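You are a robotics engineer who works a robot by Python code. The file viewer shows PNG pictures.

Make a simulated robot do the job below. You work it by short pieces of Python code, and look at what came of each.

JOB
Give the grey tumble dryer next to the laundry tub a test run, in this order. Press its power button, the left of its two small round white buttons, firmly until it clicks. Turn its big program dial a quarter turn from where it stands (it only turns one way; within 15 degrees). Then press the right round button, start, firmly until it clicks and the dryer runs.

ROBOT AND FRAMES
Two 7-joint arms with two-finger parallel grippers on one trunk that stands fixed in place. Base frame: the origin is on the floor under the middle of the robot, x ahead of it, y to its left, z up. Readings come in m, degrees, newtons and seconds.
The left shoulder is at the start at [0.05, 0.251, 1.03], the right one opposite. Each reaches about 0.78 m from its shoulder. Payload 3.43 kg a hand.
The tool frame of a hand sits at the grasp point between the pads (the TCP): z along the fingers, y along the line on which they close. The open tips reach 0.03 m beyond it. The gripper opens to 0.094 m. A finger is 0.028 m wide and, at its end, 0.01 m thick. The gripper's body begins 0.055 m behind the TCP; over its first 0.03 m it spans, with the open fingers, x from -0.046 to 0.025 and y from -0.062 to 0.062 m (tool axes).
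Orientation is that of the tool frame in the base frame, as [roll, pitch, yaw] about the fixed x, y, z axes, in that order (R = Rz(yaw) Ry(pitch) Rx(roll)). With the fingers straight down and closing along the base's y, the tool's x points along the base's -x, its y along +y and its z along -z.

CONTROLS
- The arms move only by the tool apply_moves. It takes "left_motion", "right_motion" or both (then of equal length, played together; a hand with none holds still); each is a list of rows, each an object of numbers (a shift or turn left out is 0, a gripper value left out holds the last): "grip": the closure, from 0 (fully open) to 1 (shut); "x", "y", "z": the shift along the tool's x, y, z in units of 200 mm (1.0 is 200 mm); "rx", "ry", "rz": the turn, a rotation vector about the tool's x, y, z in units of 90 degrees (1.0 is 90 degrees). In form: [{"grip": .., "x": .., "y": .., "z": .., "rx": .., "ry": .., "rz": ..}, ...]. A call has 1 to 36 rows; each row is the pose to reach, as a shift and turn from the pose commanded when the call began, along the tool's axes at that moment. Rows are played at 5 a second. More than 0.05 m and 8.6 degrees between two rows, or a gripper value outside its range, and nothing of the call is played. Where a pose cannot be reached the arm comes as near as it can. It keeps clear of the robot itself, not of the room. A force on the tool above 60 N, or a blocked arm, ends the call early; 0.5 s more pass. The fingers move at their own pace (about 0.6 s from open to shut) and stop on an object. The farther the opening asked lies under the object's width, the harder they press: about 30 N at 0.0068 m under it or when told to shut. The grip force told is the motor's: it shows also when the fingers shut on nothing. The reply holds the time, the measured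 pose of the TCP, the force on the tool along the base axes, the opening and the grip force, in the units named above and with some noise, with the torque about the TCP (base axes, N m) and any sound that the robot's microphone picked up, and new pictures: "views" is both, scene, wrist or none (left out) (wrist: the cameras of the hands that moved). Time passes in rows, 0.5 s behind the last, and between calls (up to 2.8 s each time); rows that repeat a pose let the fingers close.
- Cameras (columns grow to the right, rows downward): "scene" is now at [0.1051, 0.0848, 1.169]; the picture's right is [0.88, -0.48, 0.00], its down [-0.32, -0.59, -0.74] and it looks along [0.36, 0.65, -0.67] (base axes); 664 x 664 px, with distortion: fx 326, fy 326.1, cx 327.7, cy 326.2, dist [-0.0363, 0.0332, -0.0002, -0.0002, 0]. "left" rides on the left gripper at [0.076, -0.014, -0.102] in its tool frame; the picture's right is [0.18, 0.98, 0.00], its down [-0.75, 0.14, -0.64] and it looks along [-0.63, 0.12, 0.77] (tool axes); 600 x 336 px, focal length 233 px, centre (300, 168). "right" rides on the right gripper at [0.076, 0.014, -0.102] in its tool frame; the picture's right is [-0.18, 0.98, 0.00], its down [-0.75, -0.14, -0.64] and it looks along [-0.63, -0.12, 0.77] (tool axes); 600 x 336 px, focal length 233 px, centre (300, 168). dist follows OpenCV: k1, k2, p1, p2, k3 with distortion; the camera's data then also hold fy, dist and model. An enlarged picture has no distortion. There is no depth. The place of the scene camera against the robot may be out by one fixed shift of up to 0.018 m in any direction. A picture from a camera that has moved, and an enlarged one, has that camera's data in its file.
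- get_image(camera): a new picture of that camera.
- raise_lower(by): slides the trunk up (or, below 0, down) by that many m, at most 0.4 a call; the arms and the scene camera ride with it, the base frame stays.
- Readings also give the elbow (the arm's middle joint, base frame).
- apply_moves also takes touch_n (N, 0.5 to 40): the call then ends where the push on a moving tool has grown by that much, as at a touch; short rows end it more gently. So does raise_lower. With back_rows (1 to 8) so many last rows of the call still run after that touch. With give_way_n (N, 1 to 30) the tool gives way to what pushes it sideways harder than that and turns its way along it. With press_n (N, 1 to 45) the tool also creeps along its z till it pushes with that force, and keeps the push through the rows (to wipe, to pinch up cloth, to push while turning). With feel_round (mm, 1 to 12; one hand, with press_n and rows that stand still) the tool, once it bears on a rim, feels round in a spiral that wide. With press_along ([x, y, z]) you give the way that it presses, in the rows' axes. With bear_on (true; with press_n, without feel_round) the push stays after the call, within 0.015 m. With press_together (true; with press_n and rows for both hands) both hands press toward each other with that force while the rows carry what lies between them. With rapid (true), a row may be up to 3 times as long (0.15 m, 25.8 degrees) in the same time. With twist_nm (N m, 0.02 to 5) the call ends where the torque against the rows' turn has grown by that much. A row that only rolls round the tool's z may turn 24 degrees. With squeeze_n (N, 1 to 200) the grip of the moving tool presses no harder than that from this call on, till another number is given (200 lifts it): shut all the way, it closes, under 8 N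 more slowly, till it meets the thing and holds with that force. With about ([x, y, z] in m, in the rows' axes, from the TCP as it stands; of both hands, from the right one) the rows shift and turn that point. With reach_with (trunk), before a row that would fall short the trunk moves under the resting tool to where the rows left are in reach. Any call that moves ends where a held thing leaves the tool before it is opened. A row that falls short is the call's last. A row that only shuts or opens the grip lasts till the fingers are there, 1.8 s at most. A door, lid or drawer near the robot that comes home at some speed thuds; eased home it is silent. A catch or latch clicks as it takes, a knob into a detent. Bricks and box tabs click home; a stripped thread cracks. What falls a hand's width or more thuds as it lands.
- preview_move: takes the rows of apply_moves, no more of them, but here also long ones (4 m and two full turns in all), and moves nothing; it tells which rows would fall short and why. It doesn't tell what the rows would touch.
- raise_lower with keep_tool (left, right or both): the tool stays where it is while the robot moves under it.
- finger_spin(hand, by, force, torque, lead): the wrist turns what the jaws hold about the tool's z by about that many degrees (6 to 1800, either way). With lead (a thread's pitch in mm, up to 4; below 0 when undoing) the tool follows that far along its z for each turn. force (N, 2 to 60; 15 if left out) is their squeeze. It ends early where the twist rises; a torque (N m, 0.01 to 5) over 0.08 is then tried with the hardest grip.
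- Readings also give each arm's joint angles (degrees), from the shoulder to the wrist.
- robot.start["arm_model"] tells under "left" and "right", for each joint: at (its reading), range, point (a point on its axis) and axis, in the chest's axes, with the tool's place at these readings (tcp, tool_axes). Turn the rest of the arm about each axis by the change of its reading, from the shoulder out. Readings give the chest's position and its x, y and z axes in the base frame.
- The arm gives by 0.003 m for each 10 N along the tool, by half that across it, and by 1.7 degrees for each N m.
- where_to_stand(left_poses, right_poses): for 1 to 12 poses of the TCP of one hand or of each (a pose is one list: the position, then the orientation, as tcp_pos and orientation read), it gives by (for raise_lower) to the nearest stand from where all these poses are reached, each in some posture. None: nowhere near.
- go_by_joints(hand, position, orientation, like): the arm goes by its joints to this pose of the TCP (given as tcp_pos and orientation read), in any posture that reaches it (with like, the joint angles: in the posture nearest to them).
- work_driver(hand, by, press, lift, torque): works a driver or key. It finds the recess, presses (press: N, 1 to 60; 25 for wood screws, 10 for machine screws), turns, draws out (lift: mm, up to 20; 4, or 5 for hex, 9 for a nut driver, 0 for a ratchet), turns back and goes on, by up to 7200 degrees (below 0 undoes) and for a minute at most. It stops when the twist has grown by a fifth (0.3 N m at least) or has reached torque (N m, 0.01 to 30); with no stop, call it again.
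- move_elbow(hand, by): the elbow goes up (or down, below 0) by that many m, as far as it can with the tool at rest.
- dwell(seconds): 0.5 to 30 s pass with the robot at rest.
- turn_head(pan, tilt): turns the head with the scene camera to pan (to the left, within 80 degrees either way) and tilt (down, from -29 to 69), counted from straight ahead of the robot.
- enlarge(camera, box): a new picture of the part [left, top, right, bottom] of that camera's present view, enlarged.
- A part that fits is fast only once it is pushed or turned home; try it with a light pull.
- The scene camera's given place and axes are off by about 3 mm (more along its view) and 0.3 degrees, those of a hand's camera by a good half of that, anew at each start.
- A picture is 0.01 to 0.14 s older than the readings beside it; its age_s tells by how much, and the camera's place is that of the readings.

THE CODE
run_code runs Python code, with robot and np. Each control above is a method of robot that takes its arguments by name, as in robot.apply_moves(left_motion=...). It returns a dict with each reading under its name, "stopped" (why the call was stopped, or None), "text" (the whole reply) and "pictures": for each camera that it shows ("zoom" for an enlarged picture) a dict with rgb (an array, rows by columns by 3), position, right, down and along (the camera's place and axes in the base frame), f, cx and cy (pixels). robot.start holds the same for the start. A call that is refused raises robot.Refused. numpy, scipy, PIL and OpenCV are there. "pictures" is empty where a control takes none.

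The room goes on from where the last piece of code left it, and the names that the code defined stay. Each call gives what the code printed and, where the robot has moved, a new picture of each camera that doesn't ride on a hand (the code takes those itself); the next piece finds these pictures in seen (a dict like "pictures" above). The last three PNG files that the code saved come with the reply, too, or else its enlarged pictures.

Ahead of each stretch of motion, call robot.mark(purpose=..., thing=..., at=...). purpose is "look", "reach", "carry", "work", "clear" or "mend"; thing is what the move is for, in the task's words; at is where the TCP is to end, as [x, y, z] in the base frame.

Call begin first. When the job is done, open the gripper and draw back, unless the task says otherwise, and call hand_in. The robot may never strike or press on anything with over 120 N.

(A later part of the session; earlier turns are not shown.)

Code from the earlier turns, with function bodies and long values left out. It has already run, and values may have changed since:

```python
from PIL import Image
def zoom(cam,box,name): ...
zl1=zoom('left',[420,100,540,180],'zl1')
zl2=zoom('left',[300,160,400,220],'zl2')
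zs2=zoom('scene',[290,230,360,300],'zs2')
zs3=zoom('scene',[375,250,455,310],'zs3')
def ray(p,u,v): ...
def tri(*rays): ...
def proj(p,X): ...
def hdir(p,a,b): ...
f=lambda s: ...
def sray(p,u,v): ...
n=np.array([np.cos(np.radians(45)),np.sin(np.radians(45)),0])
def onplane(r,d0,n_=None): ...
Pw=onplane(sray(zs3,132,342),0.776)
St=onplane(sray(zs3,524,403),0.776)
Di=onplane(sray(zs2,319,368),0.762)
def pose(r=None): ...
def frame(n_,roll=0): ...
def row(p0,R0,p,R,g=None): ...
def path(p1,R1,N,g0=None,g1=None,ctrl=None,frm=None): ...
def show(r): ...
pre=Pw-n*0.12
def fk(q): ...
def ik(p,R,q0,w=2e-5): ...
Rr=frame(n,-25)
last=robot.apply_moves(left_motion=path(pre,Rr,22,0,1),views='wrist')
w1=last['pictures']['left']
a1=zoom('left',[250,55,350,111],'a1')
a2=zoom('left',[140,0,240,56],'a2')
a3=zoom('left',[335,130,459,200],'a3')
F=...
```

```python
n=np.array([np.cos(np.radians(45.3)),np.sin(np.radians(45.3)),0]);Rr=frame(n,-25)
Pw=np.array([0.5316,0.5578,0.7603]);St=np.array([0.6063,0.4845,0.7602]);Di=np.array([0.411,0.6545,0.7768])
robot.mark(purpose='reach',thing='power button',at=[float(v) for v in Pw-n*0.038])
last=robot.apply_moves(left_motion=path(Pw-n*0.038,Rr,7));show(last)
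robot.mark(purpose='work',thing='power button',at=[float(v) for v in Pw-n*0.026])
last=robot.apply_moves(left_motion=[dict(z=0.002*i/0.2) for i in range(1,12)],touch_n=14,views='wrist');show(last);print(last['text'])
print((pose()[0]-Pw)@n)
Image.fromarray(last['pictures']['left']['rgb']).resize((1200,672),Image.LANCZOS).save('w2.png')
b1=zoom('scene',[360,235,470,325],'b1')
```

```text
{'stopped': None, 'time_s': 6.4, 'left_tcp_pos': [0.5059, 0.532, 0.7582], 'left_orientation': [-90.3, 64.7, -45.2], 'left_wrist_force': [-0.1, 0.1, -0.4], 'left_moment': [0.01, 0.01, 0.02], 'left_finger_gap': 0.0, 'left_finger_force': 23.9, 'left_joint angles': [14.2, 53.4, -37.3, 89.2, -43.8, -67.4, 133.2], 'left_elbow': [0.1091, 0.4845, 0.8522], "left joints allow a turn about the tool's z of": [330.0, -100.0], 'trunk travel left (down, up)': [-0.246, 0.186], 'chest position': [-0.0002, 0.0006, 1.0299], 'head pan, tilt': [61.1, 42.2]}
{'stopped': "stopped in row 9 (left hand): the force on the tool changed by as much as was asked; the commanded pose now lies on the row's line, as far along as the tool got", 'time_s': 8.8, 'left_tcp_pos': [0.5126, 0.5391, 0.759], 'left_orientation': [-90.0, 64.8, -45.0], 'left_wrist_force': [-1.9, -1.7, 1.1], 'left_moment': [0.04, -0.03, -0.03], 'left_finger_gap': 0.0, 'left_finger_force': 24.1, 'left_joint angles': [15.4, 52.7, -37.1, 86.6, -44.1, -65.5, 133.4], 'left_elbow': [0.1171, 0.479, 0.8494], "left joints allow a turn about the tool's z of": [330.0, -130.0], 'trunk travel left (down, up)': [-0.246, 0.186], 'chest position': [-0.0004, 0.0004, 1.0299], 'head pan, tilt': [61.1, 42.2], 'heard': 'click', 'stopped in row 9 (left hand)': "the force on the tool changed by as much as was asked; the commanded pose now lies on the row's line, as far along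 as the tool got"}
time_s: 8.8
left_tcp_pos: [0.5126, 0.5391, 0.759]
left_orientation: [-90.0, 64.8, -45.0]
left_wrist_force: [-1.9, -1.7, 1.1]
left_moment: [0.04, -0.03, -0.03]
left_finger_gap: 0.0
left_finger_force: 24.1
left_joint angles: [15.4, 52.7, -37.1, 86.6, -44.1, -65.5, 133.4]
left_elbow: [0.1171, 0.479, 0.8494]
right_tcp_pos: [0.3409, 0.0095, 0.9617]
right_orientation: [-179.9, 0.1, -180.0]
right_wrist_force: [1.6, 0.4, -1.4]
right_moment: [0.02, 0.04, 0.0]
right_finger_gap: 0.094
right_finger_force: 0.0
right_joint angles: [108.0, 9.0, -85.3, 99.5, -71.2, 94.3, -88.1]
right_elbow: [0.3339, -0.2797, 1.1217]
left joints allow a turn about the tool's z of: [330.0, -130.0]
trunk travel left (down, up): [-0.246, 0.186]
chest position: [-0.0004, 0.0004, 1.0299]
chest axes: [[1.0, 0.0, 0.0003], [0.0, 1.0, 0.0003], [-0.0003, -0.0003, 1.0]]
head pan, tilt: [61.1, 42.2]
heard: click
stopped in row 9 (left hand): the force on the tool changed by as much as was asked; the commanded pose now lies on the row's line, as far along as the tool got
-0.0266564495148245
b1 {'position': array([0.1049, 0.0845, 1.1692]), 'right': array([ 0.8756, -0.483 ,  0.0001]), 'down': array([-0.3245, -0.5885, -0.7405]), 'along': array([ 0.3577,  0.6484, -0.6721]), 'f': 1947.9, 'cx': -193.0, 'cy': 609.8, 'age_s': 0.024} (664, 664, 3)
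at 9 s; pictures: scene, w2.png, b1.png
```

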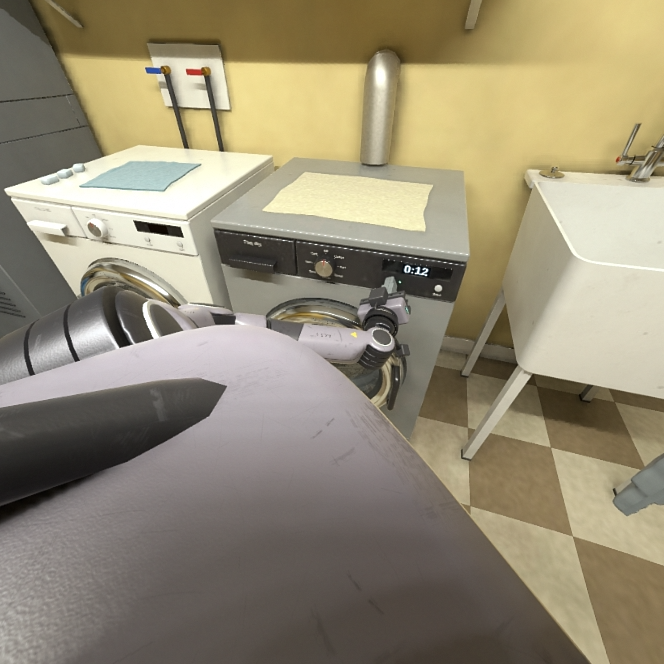

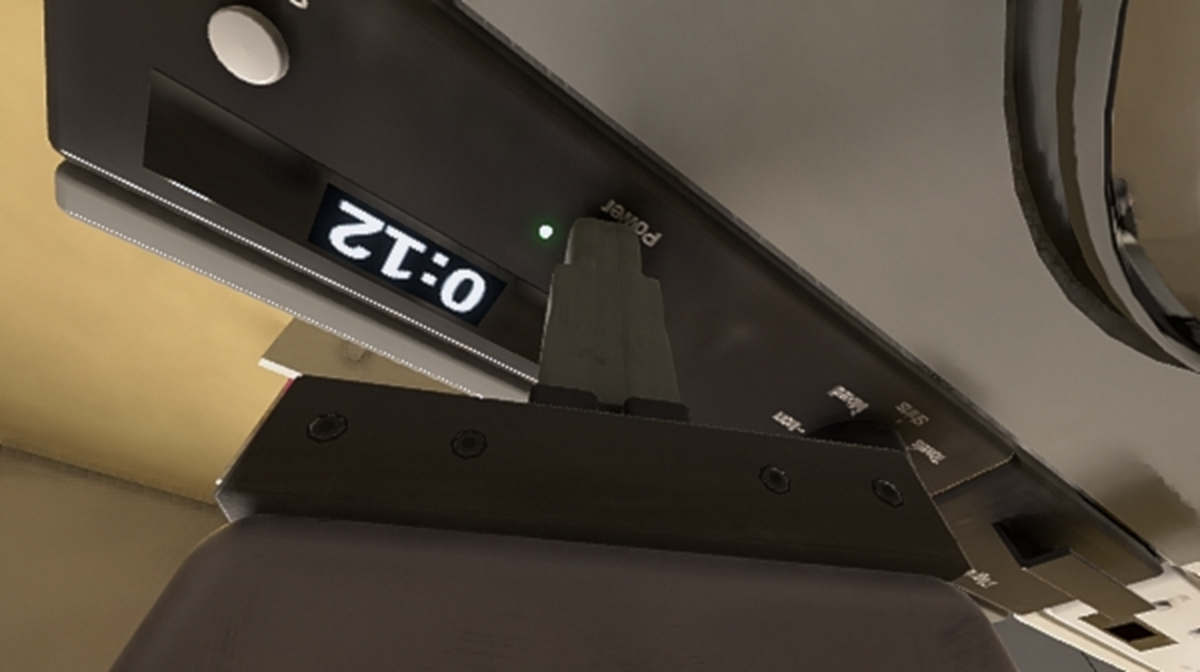

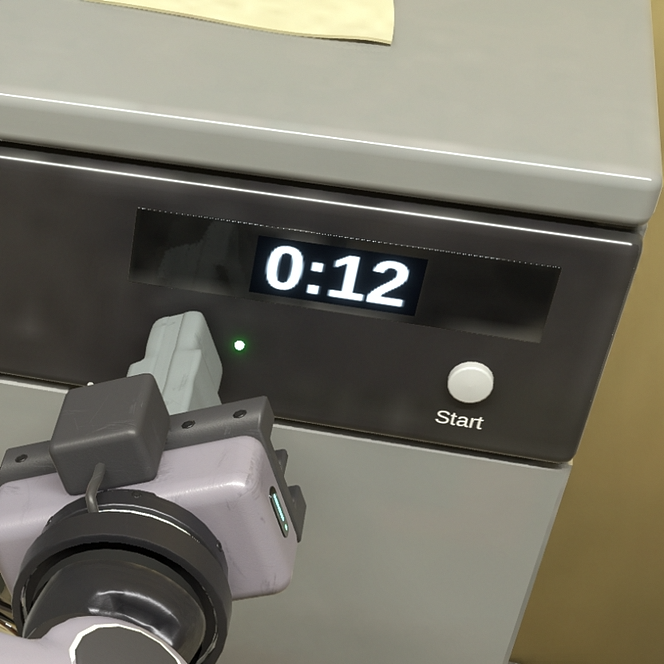

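```python
w2=last['pictures']['left']
Rd=frame(n,-15);preD=Di-n*0.062
p0,R0=pose()
rows=path(preD,Rd,14,1,0.22,ctrl=Pw-n*0.105)
for s in(90,-90):
    print(robot.preview_move(left_motion=rows+[row(p0,R0,Di-n*.014,Rd),row(p0,R0,Di-n*.014,frame(n,-15+s))])['text'])
robot.mark(purpose='reach',thing='program dial',at=[float(v) for v in preD])
last=robot.apply_moves(left_motion=rows,views='wrist');show(last)
w3=last['pictures']['left'];Image.fromarray(w3['rgb']).resize((1200,672),Image.LANCZOS).save('w3.png')
c=proj(w3,Di);print(c)
c1=zoom('left',[int(c[0]-100),int(c[1]-62),int(c[0]+100),int(c[1]+50)],'c1');print(proj(c1,Di))
```

```text
every row is in reach
every row is in reach
{'stopped': None, 'time_s': 12.0, 'left_tcp_pos': [0.3686, 0.6104, 0.7769], 'left_orientation': [-90.0, 74.8, -44.6], 'left_wrist_force': [0.2, 0.2, 0.2], 'left_moment': [0.01, 0.05, 0.02], 'left_finger_gap': 0.0732, 'left_finger_force': 0.0, 'left_joint angles': [-16.5, 85.4, -34.5, 105.7, -37.4, -78.0, 153.2], 'left_elbow': [0.0545, 0.5469, 0.9935], "left joints allow a turn about the tool's z of": [320.0, -20.0], 'trunk travel left (down, up)': [-0.246, 0.186], 'chest position': [-0.0002, 0.0006, 1.0297], 'head pan, tilt': [61.1, 42.2]}
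[302.2144 109.1888]
c1 {'position': array([0.3221, 0.5139, 0.7072]), 'right': array([-0.6392,  0.6325, -0.4374]), 'down': array([-0.6896, -0.2195,  0.6902]), 'along': array([0.3405, 0.7428, 0.5765]), 'f': 699.1, 'cx': 294.0, 'cy': 363.0, 'age_s': 0.022} (336, 600, 3)
[300.6441 186.5412]
at 12 s; pictures: scene, w3.png, c1.png
```

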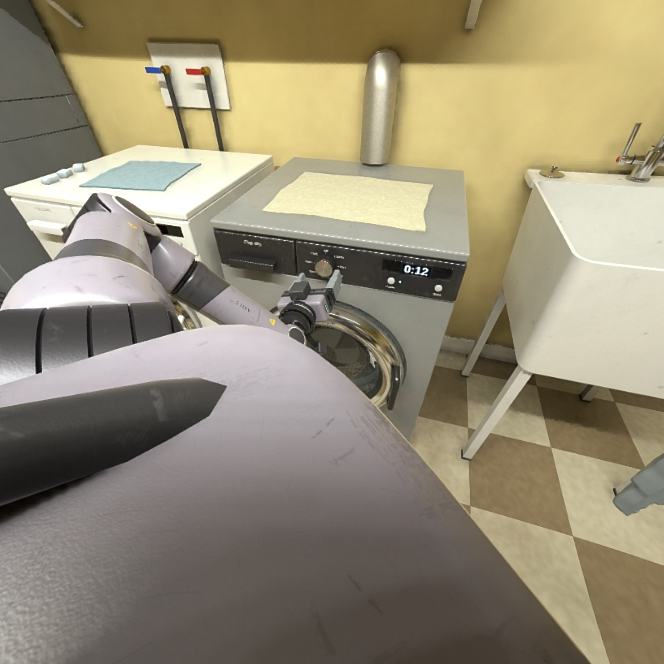

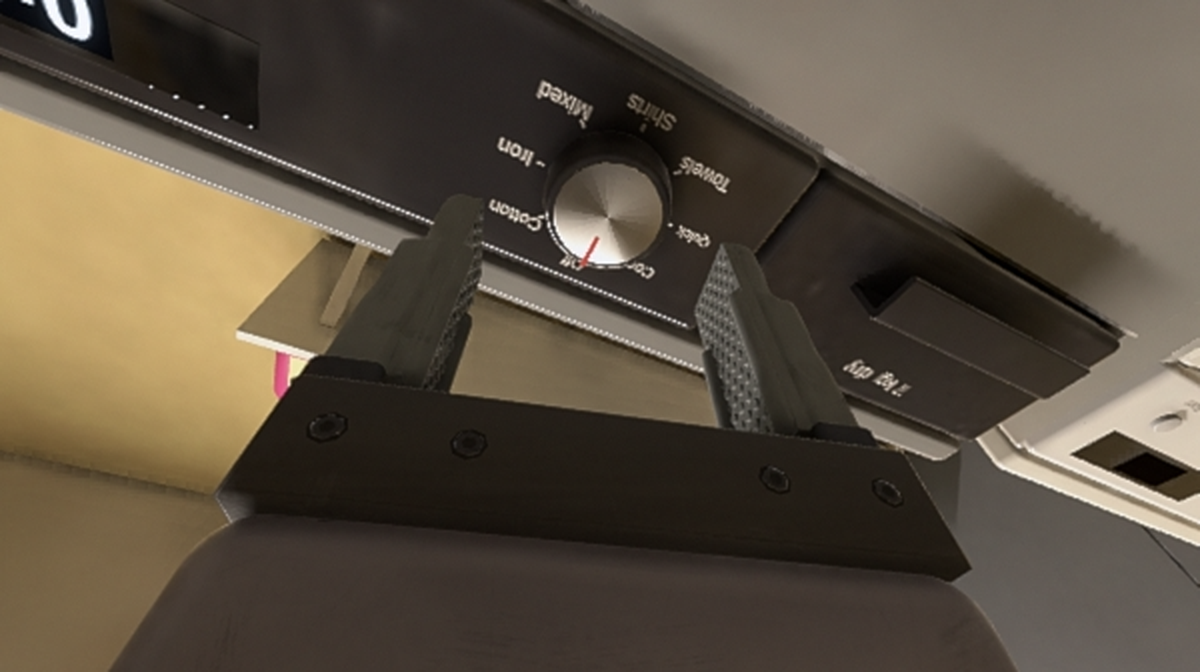

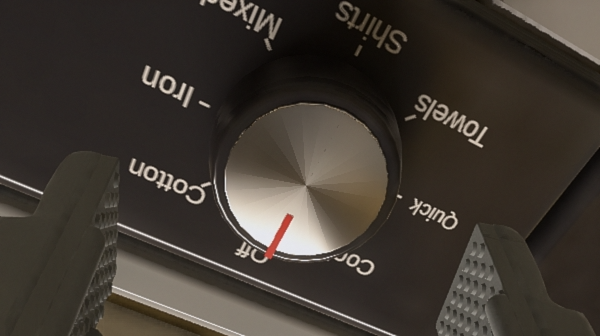

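```python
x,e=tri(ray(c1,306.5,185),ray(a3,301,233),ray(zl1,252,153));print(x,e)
x2,e=tri(ray(c1,306.5,185),ray(a3,301,233),ray(zl1,252,153),sray(zs2,319,369));print(x2,e)
Di=(x+x2)/2
G=Di-n*0.014
robot.mark(purpose='reach',thing='program dial',at=[float(v) for v in G])
rows=path(G,Rd,6)
last=robot.apply_moves(left_motion=rows,touch_n=8);show(last)
if not last['stopped']:
    last=robot.apply_moves(left_motion=[dict(grip=1)],squeeze_n=25,views='wrist');show(last)
    Image.fromarray(last['pictures']['left']['rgb']).resize((1200,672),Image.LANCZOS).save('w4.png')
print(Rd.inv().apply(pose()[0]-Di))
b2=zoom('scene',[280,225,370,315],'b2')
```

```text
[0.4117 0.6565 0.7771] [0.0009, 0.0009, 0.0014]
[0.4112 0.6555 0.7764] [0.0008, 0.0008, 0.0021, 0.0018]
{'stopped': None, 'time_s': 14.3, 'left_tcp_pos': [0.4017, 0.6471, 0.7765], 'left_orientation': [-90.4, 75.3, -44.9], 'left_wrist_force': [0.9, 0.3, -0.6], 'left_moment': [-0.01, 0.0, 0.01], 'left_finger_gap': 0.0732, 'left_finger_force': 0.1, 'left_joint angles': [-10.8, 80.7, -32.0, 95.5, -38.4, -67.1, 150.0], 'left_elbow': [0.0564, 0.544, 0.9691], "left joints allow a turn about the tool's z of": [320.0, -20.0], 'trunk travel left (down, up)': [-0.246, 0.186], 'chest position': [-0.0002, 0.0006, 1.0297], 'head pan, tilt': [61.1, 42.2]}
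{'stopped': None, 'time_s': 15.7, 'left_tcp_pos': [0.4012, 0.6477, 0.7776], 'left_orientation': [-90.4, 75.3, -44.7], 'left_wrist_force': [-0.7, 2.4, 0.2], 'left_mean force': [-0.4, 1.18, -0.16], 'left_moment': [0.0, 0.0, -0.03], 'left_finger_gap': 0.0505, 'left_finger_force': 24.7, 'left_joint angles': [-10.9, 80.8, -32.0, 95.5, -38.2, -67.3, 150.0], 'left_elbow': [0.0564, 0.544, 0.9691], "left joints allow a turn about the tool's z of": [320.0, -20.0], 'trunk travel left (down, up)': [-0.246, 0.186], 'chest position': [-0.0002, 0.0009, 1.0297], 'head pan, tilt': [61.1, 42.2]}
[-0.0012  0.0012 -0.0131]
b2 {'position': array([0.1052, 0.0851, 1.1689]), 'right': array([ 0.8756, -0.483 ,  0.0002]), 'down': array([-0.3247, -0.589 , -0.74  ]), 'along': array([ 0.3575,  0.6479, -0.6726]), 'f': 2396.2, 'cx': 351.7, 'cy': 746.0, 'age_s': 0.039} (664, 664, 3)
at 16 s; pictures: scene, w4.png, b2.png
```

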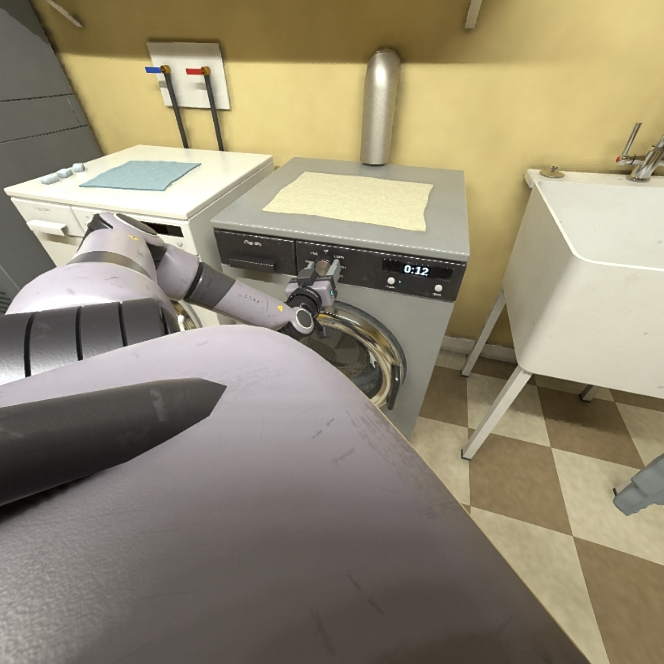

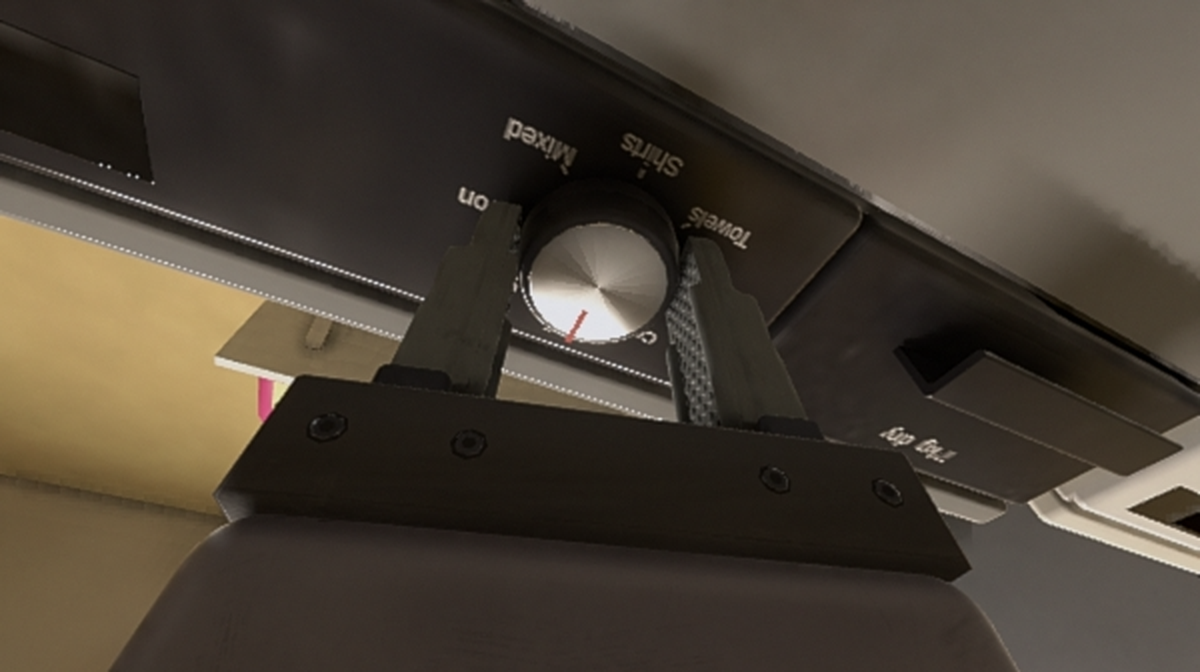

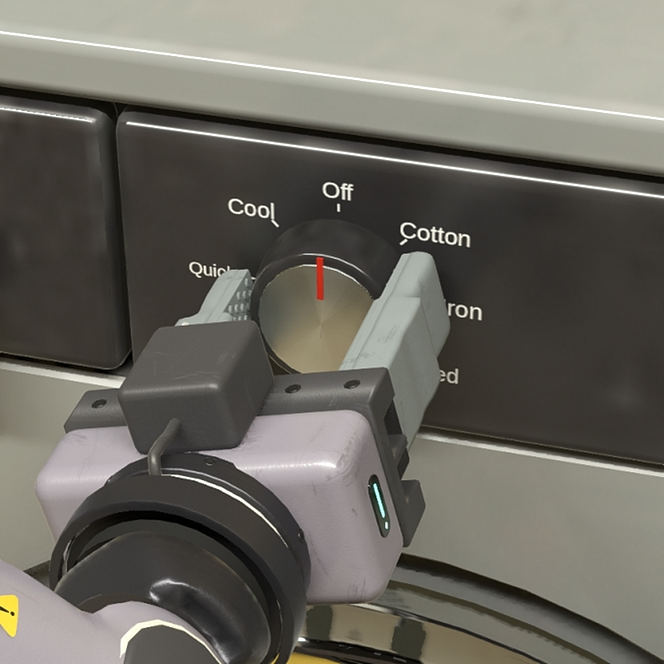

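```python
robot.mark(purpose='work',thing='program dial',at=[float(v) for v in G])
ang=[2,4,7,10,14,19,25,32,39,46,53,60,67,74,80,85,88,90]
Rg=pose()[1]
last=robot.apply_moves(left_motion=[dict(rz=a/90) for a in ang],twist_nm=0.45,views='wrist');show(last)
print((Rg.inv()*pose()[1]).as_rotvec(degrees=True), np.array(last['left_moment'])@n)
Image.fromarray(last['pictures']['left']['rgb']).resize((1200,672),Image.LANCZOS).save('w5.png')
b3=zoom('scene',[280,225,370,315],'b3')
```

```text
{'stopped': None, 'time_s': 19.6, 'left_tcp_pos': [0.4008, 0.6481, 0.7776], 'left_orientation': [89.7, 14.8, 135.7], 'left_wrist_force': [0.5, 2.9, 0.2], 'left_moment': [0.11, -0.05, 0.23], 'left_finger_gap': 0.0505, 'left_finger_force': 24.2, 'left_joint angles': [-4.1, 81.9, -40.3, 95.2, -37.8, -68.6, 61.8], 'left_elbow': [0.0621, 0.5437, 0.9767], "left joints allow a turn about the tool's z of": [230.0, -110.0], 'trunk travel left (down, up)': [-0.246, 0.186], 'chest position': [-0.0002, 0.0008, 1.0297], 'head pan, tilt': [61.1, 42.2], 'heard': 'click, click'}
[-0.3051 -0.3254 89.8992] 0.0418334436155058
b3 {'position': array([0.1051, 0.085 , 1.169 ]), 'right': array([ 0.8756, -0.483 ,  0.0001]), 'down': array([-0.3247, -0.5889, -0.7401]), 'along': array([ 0.3575,  0.648 , -0.6725]), 'f': 2396.2, 'cx': 351.7, 'cy': 746.0, 'age_s': 0.045} (664, 664, 3)
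at 20 s; pictures: scene, w5.png, b3.png
```

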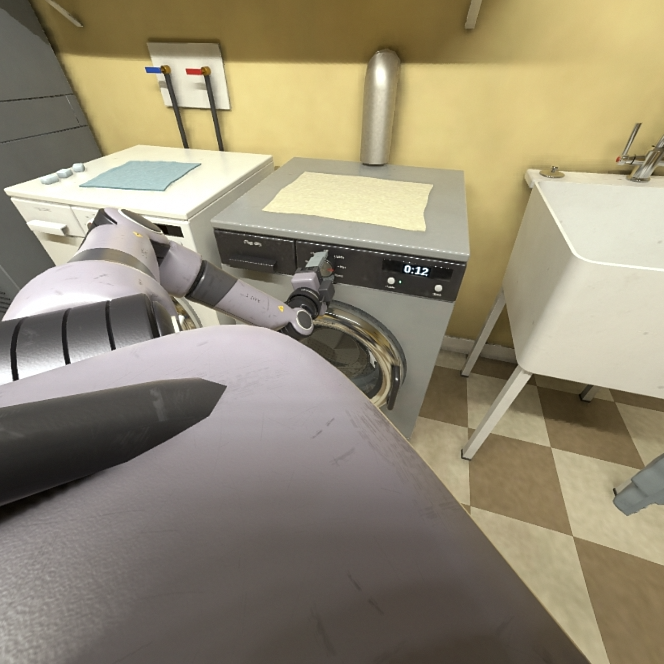

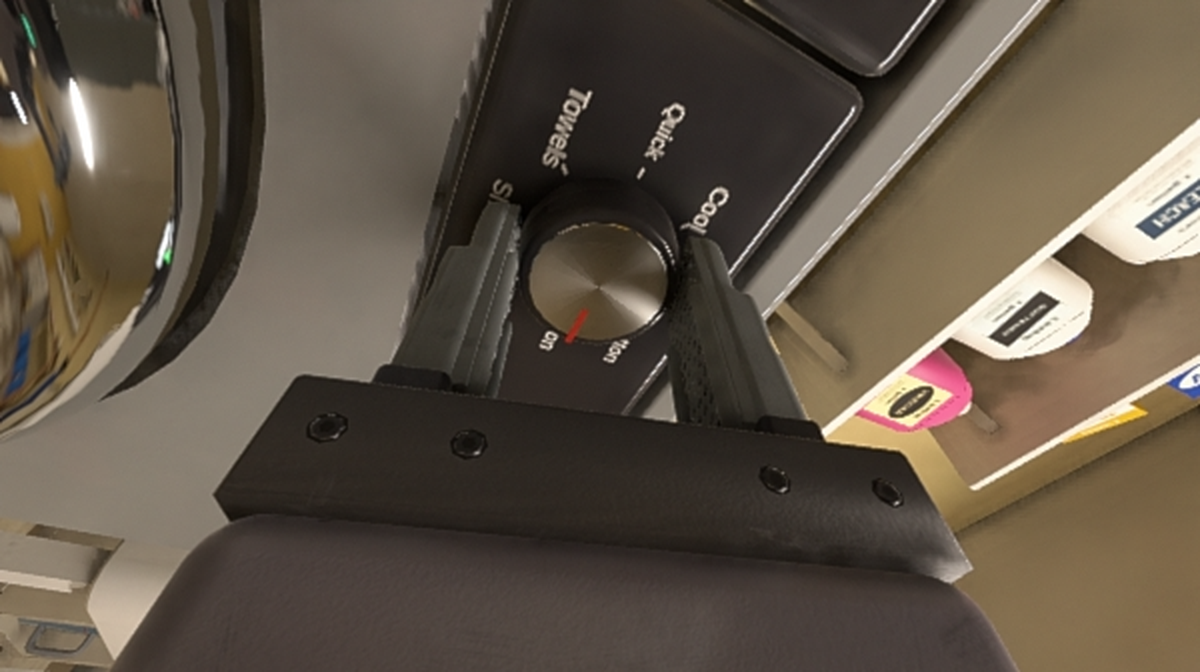

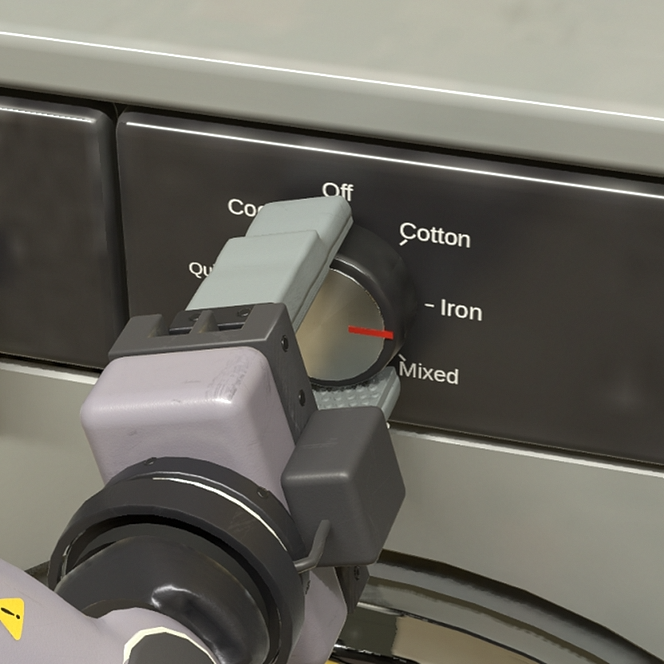

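```python
x,e=tri(ray(w2,244/2,46/2),ray(a2,294,56),sray(zs3,524,403),ray(zl2,220,199));print(x,e,St)
St=(St+x)/2
p0,R0=pose()
back=p0-n*0.03
for roll in(75,45,20,0,-20):
    Rs=frame(n,roll)
    pv=[row(p0,R0,back,R0),row(p0,R0,(Di+St)/2-n*0.075,frame(n,(roll+75)/2)),row(p0,R0,St-n*0.07,Rs),row(p0,R0,St-n*0.02,Rs),row(p0,R0,St-n*0.13,Rs)]
    t=robot.preview_move(left_motion=pv)['text'];print(roll,t)
    if 'every row' in t:break
else: raise SystemExit
robot.mark(purpose='clear',thing='program dial',at=[float(v) for v in back])
last=robot.apply_moves(left_motion=[dict(grip=0.25),dict(grip=0.25,z=-0.01/0.2),dict(z=-0.022/0.2),dict(z=-0.034/0.2)],squeeze_n=200);show(last)
preS=St-n*0.07
robot.mark(purpose='reach',thing='start button',at=[float(v) for v in preS])
last=robot.apply_moves(left_motion=path(preS,Rs,13,0.25,1,ctrl=(Di+St)/2-n*0.08),views='wrist');show(last)
w6=last['pictures']['left'];c=proj(w6,St)
d1=zoom('left',[int(c[0]-50),int(c[1]-28),int(c[0]+50),int(c[1]+28)],'d1');print(proj(d1,St))
b4=zoom('scene',[290,200,470,380],'b4')
```

```text
[0.6077 0.485  0.7604] [0.0014, 0.0012, 0.0018, 0.0029] [0.6063 0.4845 0.7602]
75 every row is in reach
{'stopped': None, 'time_s': 21.3, 'left_tcp_pos': [0.3751, 0.625, 0.7778], 'left_orientation': [90.2, 15.0, 135.7], 'left_wrist_force': [-0.1, -0.1, -0.2], 'left_moment': [0.04, -0.01, -0.02], 'left_finger_gap': 0.0705, 'left_finger_force': 0.1, 'left_joint angles': [-7.9, 85.6, -42.1, 102.7, -36.4, -75.5, 63.7], 'left_elbow': [0.0575, 0.5471, 0.9909], "left joints allow a turn about the tool's z of": [230.0, -110.0], 'trunk travel left (down, up)': [-0.246, 0.186], 'chest position': [-0.0002, 0.0007, 1.0297], 'head pan, tilt': [61.1, 42.2]}
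{'stopped': None, 'time_s': 24.3, 'left_tcp_pos': [0.5591, 0.4303, 0.7564], 'left_orientation': [89.6, 14.7, 135.2], 'left_wrist_force': [0.0, 0.0, 0.0], 'left_moment': [0.02, -0.04, 0.03], 'left_finger_gap': 0.0, 'left_finger_force': 22.0, 'left_joint angles': [27.5, 37.9, -46.8, 82.3, -46.9, -75.3, 25.3], 'left_elbow': [0.1744, 0.4237, 0.8206], "left joints allow a turn about the tool's z of": [240.0, -160.0], 'trunk travel left (down, up)': [-0.246, 0.186], 'chest position': [-0.0002, 0.0006, 1.0298], 'head pan, tilt': [61.1, 42.2]}
d1 {'position': array([0.4373, 0.4077, 0.7236]), 'right': array([-0.3058,  0.2983,  0.9042]), 'down': array([ 0.0392, -0.9449,  0.325 ]), 'along': array([0.9513, 0.1349, 0.2772]), 'f': 1398.3, 'cx': 270.0, 'cy': 588.0, 'age_s': 0.036} (336, 600, 3)
[302.7289 171.4352]
b4 {'position': array([0.1051, 0.0848, 1.1691]), 'right': array([ 0.8756, -0.483 ,  0.    ]), 'down': array([-0.3247, -0.5887, -0.7403]), 'along': array([ 0.3575,  0.6482, -0.6723]), 'f': 1193.3, 'cx': 138.4, 'cy': 465.6, 'age_s': 0.028} (664, 664, 3)
at 24 s; pictures: scene, d1.png, b4.png
```

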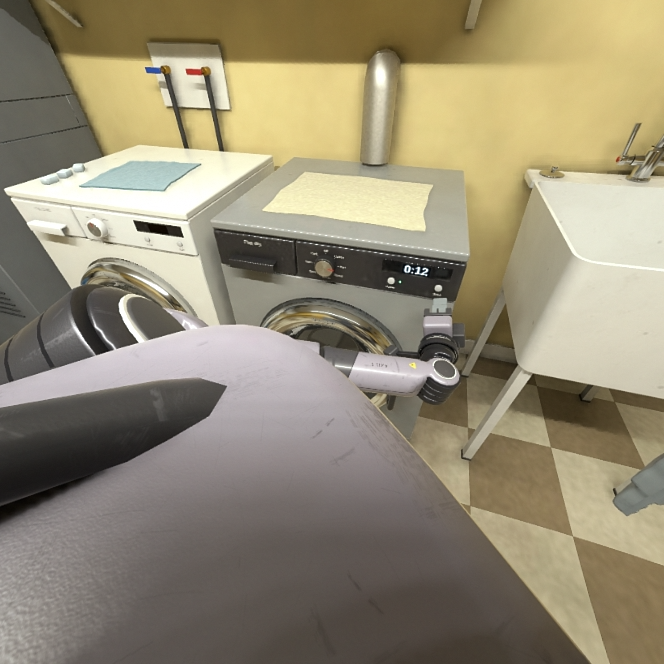

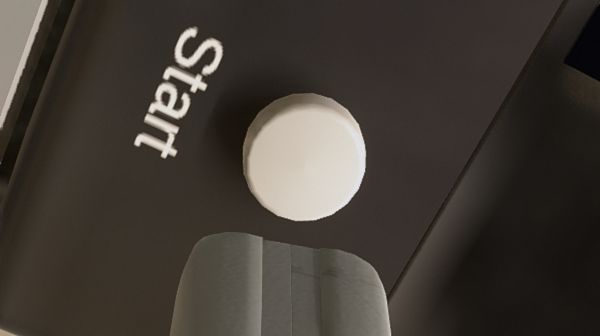

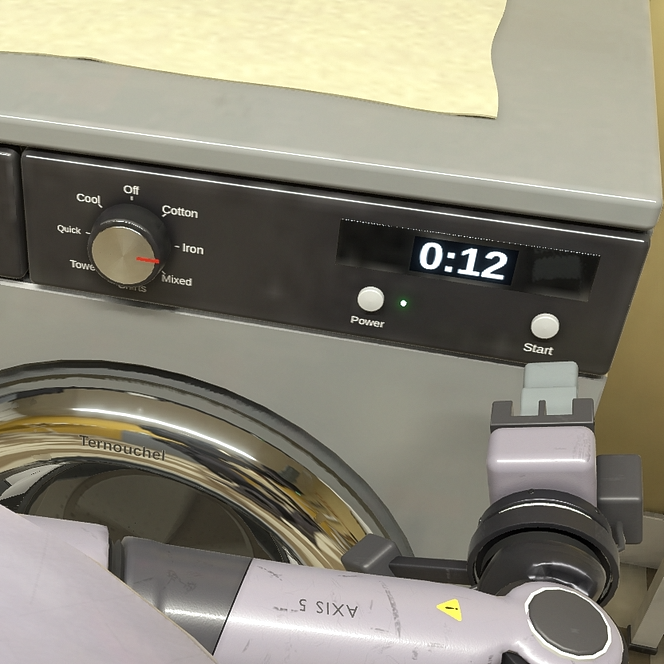

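```python
x,e=tri(ray(d1,305,163),ray(w2,244/2,46/2),ray(a2,294,56),sray(zs3,524,403));print(x,e,St)
St=(St+x)/2
r=robot.get_image(camera='left');show(r)
if 'left_tcp_pos' in r:last=r
print('off',pose()[0]-preS)
robot.mark(purpose='reach',thing='start button',at=[float(v) for v in St-n*0.039])
last=robot.apply_moves(left_motion=path(St-n*0.039,Rs,4,frm=((pose()[0]+preS)/2,pose()[1])));show(last)
err=Rs.inv().apply(St-pose()[0]);print(err)
robot.mark(purpose='work',thing='start button',at=[float(v) for v in St-n*0.026])
last=robot.apply_moves(left_motion=[dict(x=float(err[0]*min(1,i/3)/0.2),y=float(err[1]*min(1,i/3)/0.2),z=0.002*i/0.2) for i in range(1,13)],touch_n=14,views='wrist');show(last)
print(Rs.inv().apply(St-pose()[0]))
Image.fromarray(last['pictures']['left']['rgb']).resize((1200,672),Image.LANCZOS).save('w7.png')
b5=zoom('scene',[290,200,470,380],'b5')
```

```text
[0.6057 0.485  0.7597] [0.0004, 0.0007, 0.0004, 0.0013] [0.607  0.4847 0.7603]
{'stopped': None, 'taken': ''}
off [ 0.0014 -0.0047 -0.0039]
{'stopped': None, 'time_s': 25.5, 'left_tcp_pos': [0.5813, 0.4564, 0.7592], 'left_orientation': [90.2, 15.4, 135.3], 'left_wrist_force': [0.7, -0.6, 0.4], 'left_moment': [0.01, 0.01, -0.01], 'left_finger_gap': 0.0, 'left_finger_force': 21.7, 'left_joint angles': [30.5, 37.9, -45.8, 76.1, -45.7, -69.8, 26.9], 'left_elbow': [0.1853, 0.4232, 0.8275], "left joints allow a turn about the tool's z of": [220.0, -160.0], 'trunk travel left (down, up)': [-0.246, 0.186], 'chest position': [-0.0002, 0.0006, 1.0298], 'head pan, tilt': [61.1, 42.2]}
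[0.0019 0.0014 0.0379]
{'stopped': "stopped in row 10 (left hand): the force on the tool changed by as much as was asked; the commanded pose now lies on the row's line, as far along as the tool got", 'time_s': 28.1, 'left_tcp_pos': [0.5874, 0.4648, 0.7584], 'left_orientation': [90.1, 15.4, 135.3], 'left_wrist_force': [-2.2, -1.5, 1.4], 'left_moment': [0.01, -0.03, 0.01], 'left_finger_gap': 0.0, 'left_finger_force': 22.1, 'left_joint angles': [32.2, 38.4, -47.3, 73.9, -44.9, -68.6, 28.3], 'left_elbow': [0.1905, 0.4229, 0.8314], "left joints allow a turn about the tool's z of": [220.0, -160.0], 'trunk travel left (down, up)': [-0.245, 0.186], 'chest position': [-0.0004, 0.0005, 1.0294], 'head pan, tilt': [61.1, 42.2], 'heard': 'click', 'stopped in row 10 (left hand)': "the force on the tool changed by as much as was asked; the commanded pose now lies on the row's line, as far along as the tool got"}
[0.0002 0.0017 0.0276]
b5 {'position': array([0.105 , 0.0846, 1.1687]), 'right': array([ 0.8756, -0.483 ,  0.0001]), 'down': array([-0.3246, -0.5886, -0.7404]), 'along': array([ 0.3576,  0.6483, -0.6722]), 'f': 1193.3, 'cx': 138.4, 'cy': 465.6, 'age_s': 0.04} (664, 664, 3)
at 29 s; pictures: scene, w7.png, b5.png
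```

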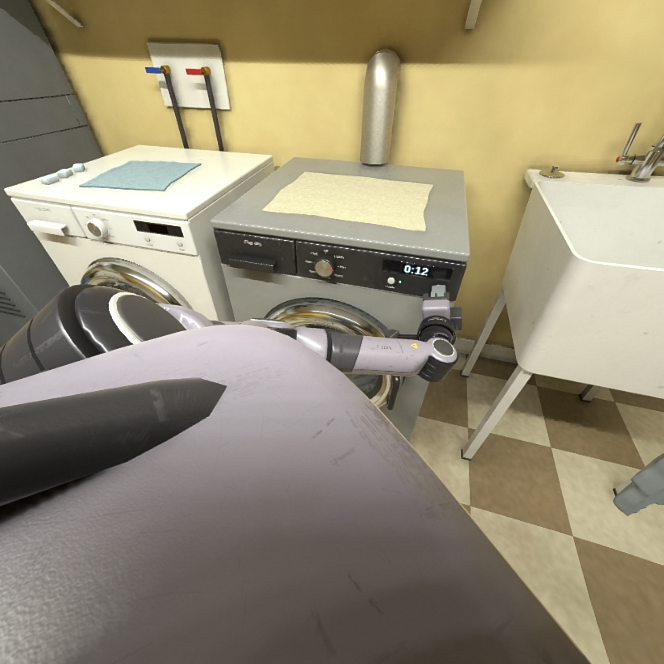

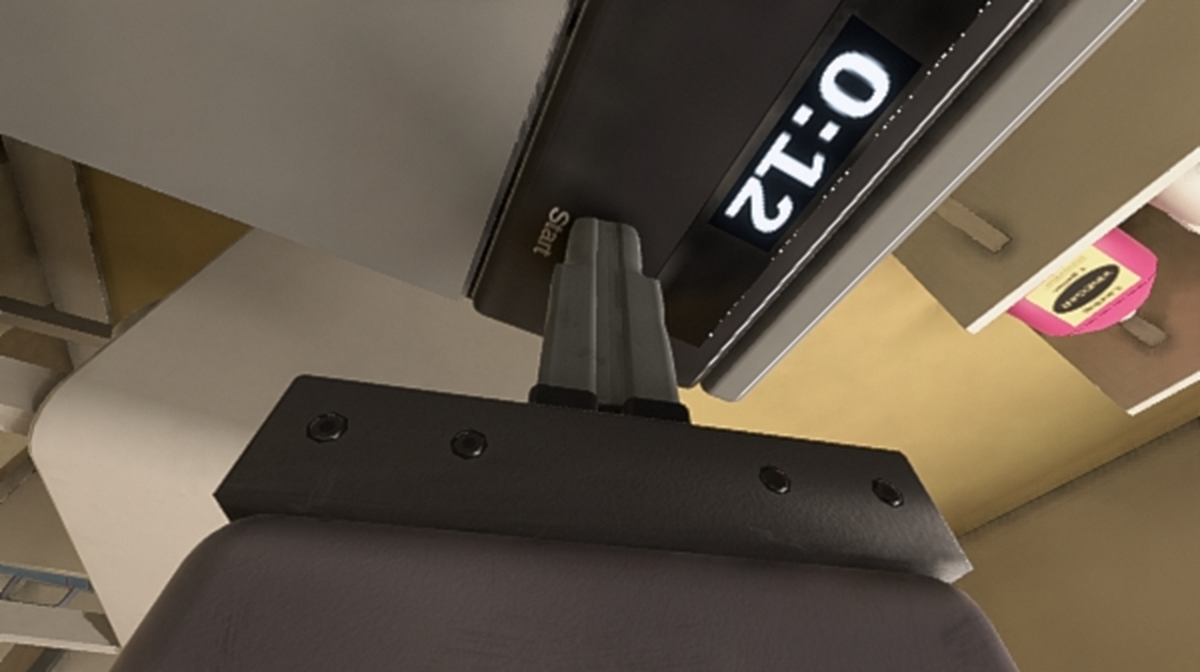

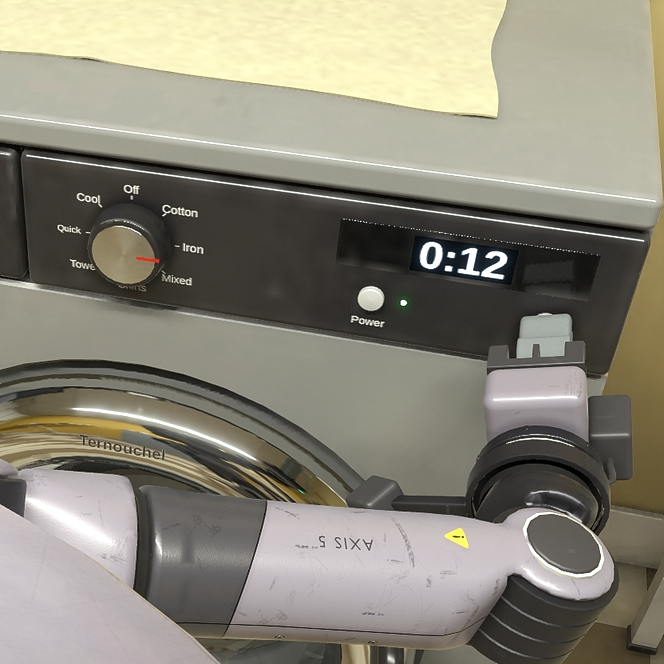

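```python
end=St-n*0.16
rows=path(end,Rs,9)
for i,r_ in enumerate(rows):r_['grip']=float(np.clip(1-(i-1)/6,0,1))
print(robot.preview_move(left_motion=rows)['text'])
robot.mark(purpose='clear',thing='start button',at=[float(v) for v in end])
last=robot.apply_moves(left_motion=rows,views='wrist');show(last)
Image.fromarray(last['pictures']['left']['rgb']).resize((1200,672),Image.LANCZOS).save('w8.png')
b6=zoom('scene',[290,220,470,400],'b6')
```

```text
every row is in reach
{'stopped': None, 'time_s': 33.2, 'left_tcp_pos': [0.4932, 0.3724, 0.7635], 'left_orientation': [90.2, 14.8, 135.0], 'left_wrist_force': [0.9, -0.7, 1.1], 'left_moment': [0.01, 0.01, -0.01], 'left_finger_gap': 0.0938, 'left_finger_force': 0.0, 'left_joint angles': [19.6, 38.7, -49.0, 99.8, -49.9, -88.6, 20.4], 'left_elbow': [0.1446, 0.4293, 0.8051], "left joints allow a turn about the tool's z of": [240.0, -170.0], 'trunk travel left (down, up)': [-0.245, 0.186], 'chest position': [-0.0002, 0.0006, 1.0294], 'head pan, tilt': [61.1, 42.2]}
b6 {'position': array([0.1051, 0.0848, 1.1687]), 'right': array([ 0.8756, -0.483 ,  0.    ]), 'down': array([-0.3247, -0.5887, -0.7402]), 'along': array([ 0.3575,  0.6482, -0.6723]), 'f': 1193.8, 'cx': 138.6, 'cy': 391.6, 'age_s': 0.023} (664, 664, 3)
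at 34 s; pictures: scene, w8.png, b6.png
```

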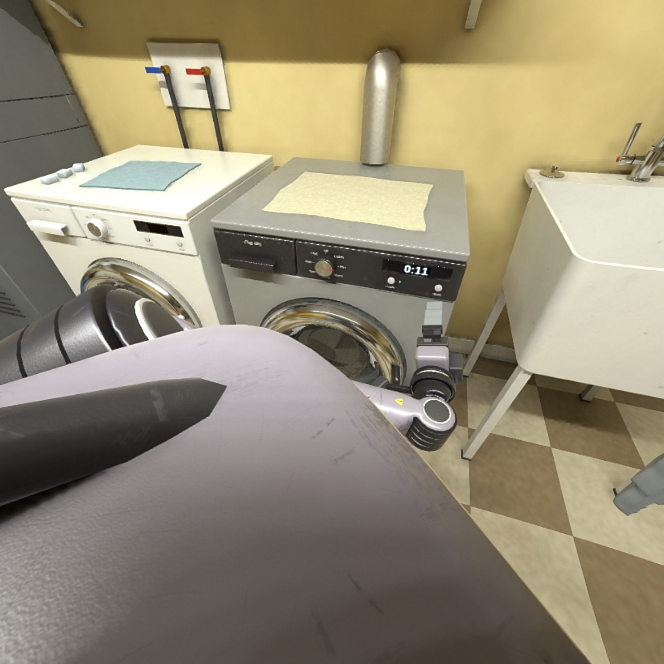

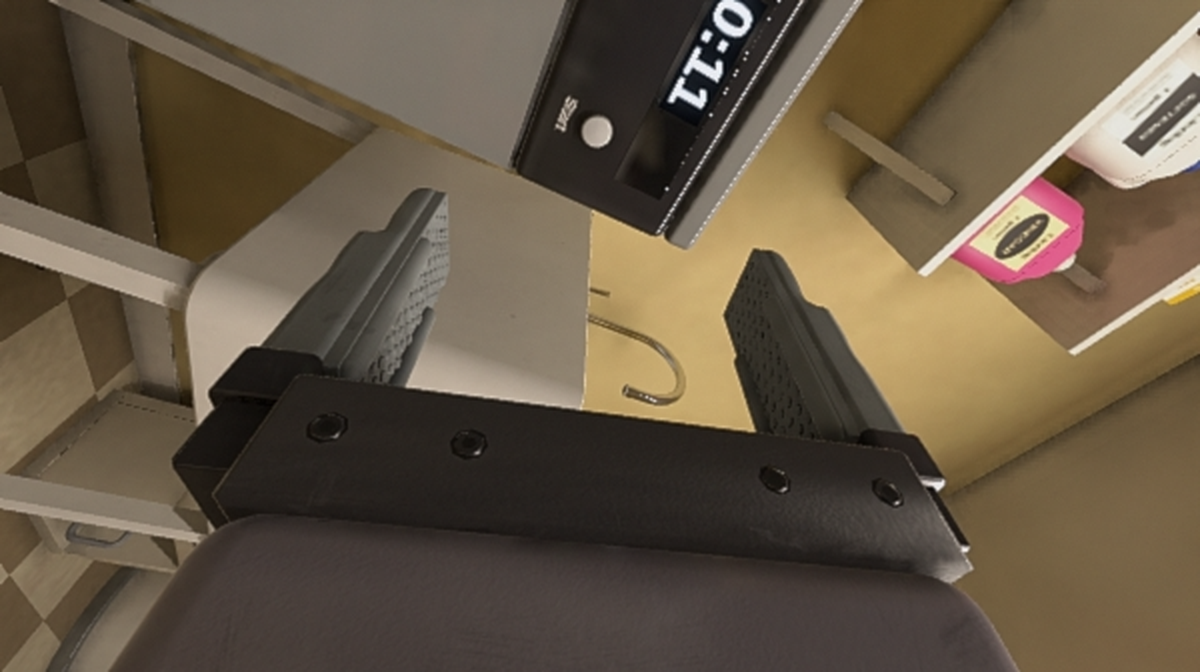

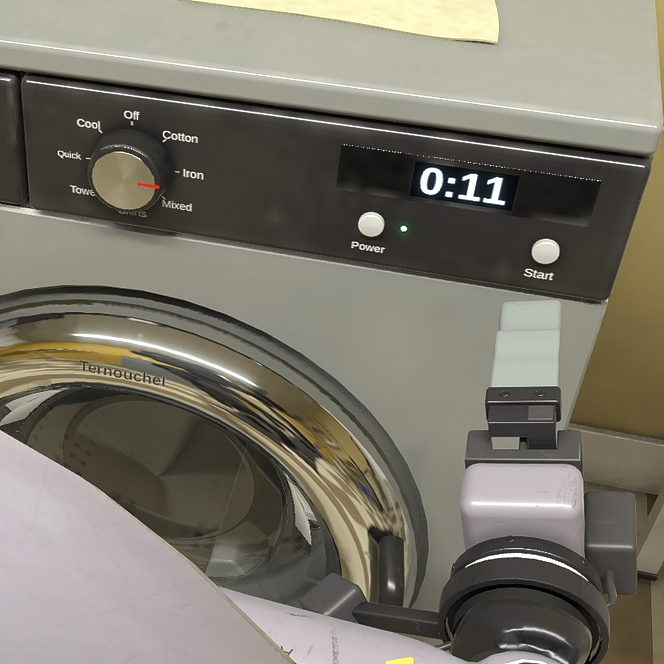

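```python
def dial_angle(p):
    im=p['rgb'].astype(int);m=(im[...,0]>150)&(im[...,1]<80)&(im[...,2]<70)
    v,u=np.nonzero(m);P=np.array([onplane(sray(p,a,b),Di@n) for a,b in zip(u,v)])
    Q=np.c_[P@np.array([n[1],-n[0],0]),P[:,2]];Q-=Q.mean(0);d=np.linalg.svd(Q,full_matrices=False)[2][0]
    if d.sum()<0:d=-d
    return np.degrees(np.arctan2(d[0],d[1]))
e1=zoom('scene',[290,230,360,300],'e1');print(dial_angle(zs2),dial_angle(e1))
e2=zoom('scene',[290,255,440,405],'e2')
show(robot.dwell(seconds=0.7))
e3=zoom('scene',[290,255,440,405],'e3')
```

```text
e1 {'position': array([0.1051, 0.0848, 1.1687]), 'right': array([ 0.8756, -0.483 ,  0.    ]), 'down': array([-0.3247, -0.5887, -0.7402]), 'along': array([ 0.3575,  0.6482, -0.6723]), 'f': 3080.0, 'cx': 357.7, 'cy': 911.1, 'age_s': 0.019} (664, 664, 3)
-0.20226928698732152 89.58485414785183
e2 {'position': array([0.1051, 0.0848, 1.1687]), 'right': array([ 0.8756, -0.483 ,  0.    ]), 'down': array([-0.3247, -0.5887, -0.7402]), 'along': array([ 0.3575,  0.6482, -0.6723]), 'f': 1435.9, 'cx': 166.4, 'cy': 314.8, 'age_s': 0.029} (664, 664, 3)
{'stopped': None, 'time_s': 37.6, 'left_tcp_pos': [0.4929, 0.3727, 0.7636], 'left_orientation': [90.2, 14.9, 135.2], 'left_wrist_force': [-0.2, 0.0, 0.0], 'left_mean force': [0.15, 0.29, 0.29], 'left_moment': [-0.02, 0.04, -0.02], 'left_finger_gap': 0.0938, 'left_finger_force': 0.0, 'left_joint angles': [19.6, 38.8, -49.0, 99.8, -49.9, -88.6, 20.4], 'left_elbow': [0.1412, 0.4288, 0.8085], 'trunk travel left (down, up)': [-0.245, 0.186], 'chest position': [-0.0002, 0.0006, 1.0294], 'head pan, tilt': [61.1, 42.2]}
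e3 {'position': array([0.1051, 0.0848, 1.1687]), 'right': array([ 0.8756, -0.483 ,  0.    ]), 'down': array([-0.3247, -0.5887, -0.7402]), 'along': array([ 0.3575,  0.6482, -0.6723]), 'f': 1435.9, 'cx': 166.4, 'cy': 314.8, 'age_s': 0.048} (664, 664, 3)
at 38 s; pictures: scene, e1.png, e2.png, e3.png
```

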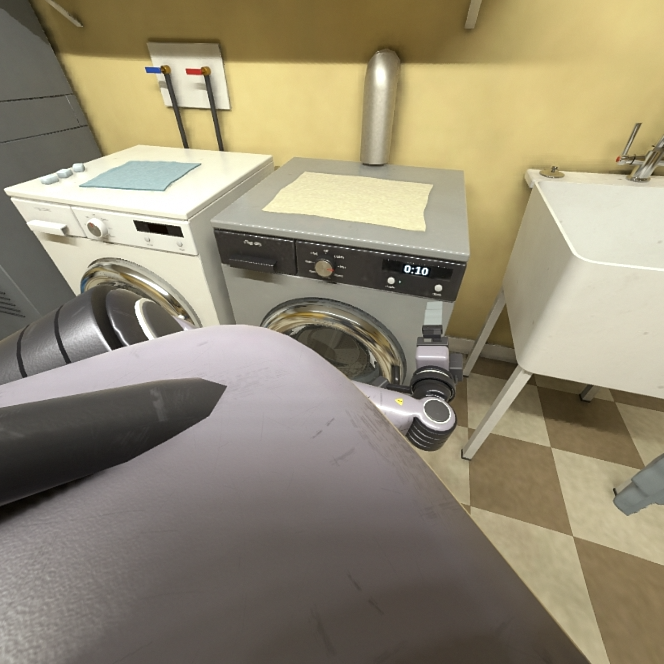

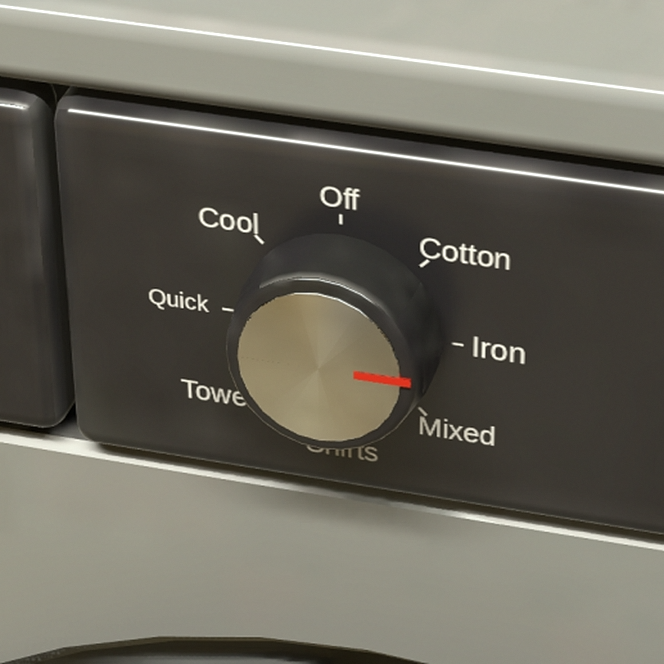

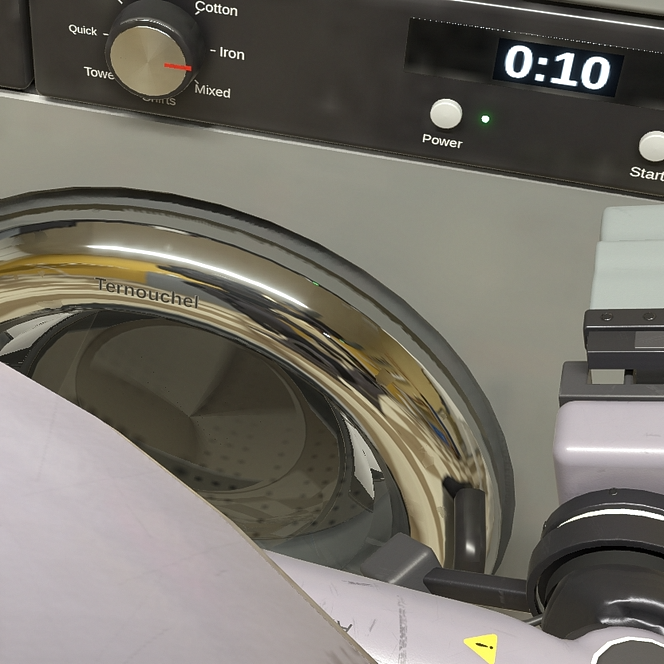

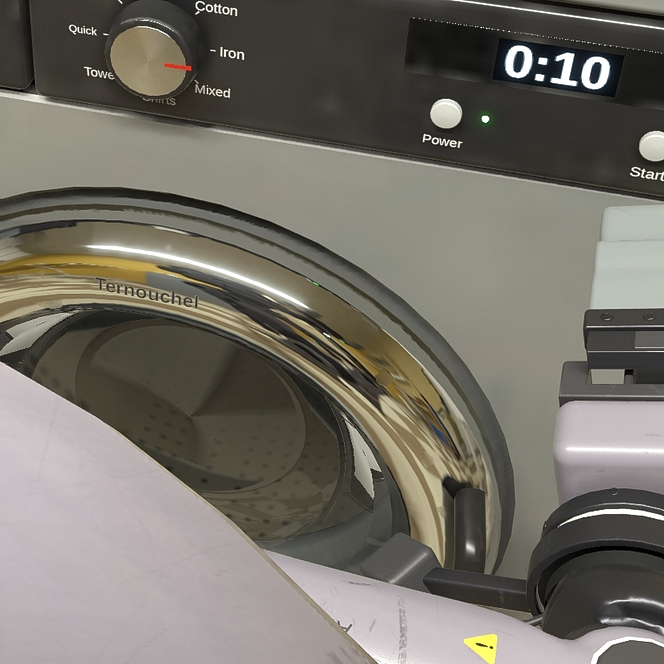

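Request:
hand_in()

```text
Handed in.
```

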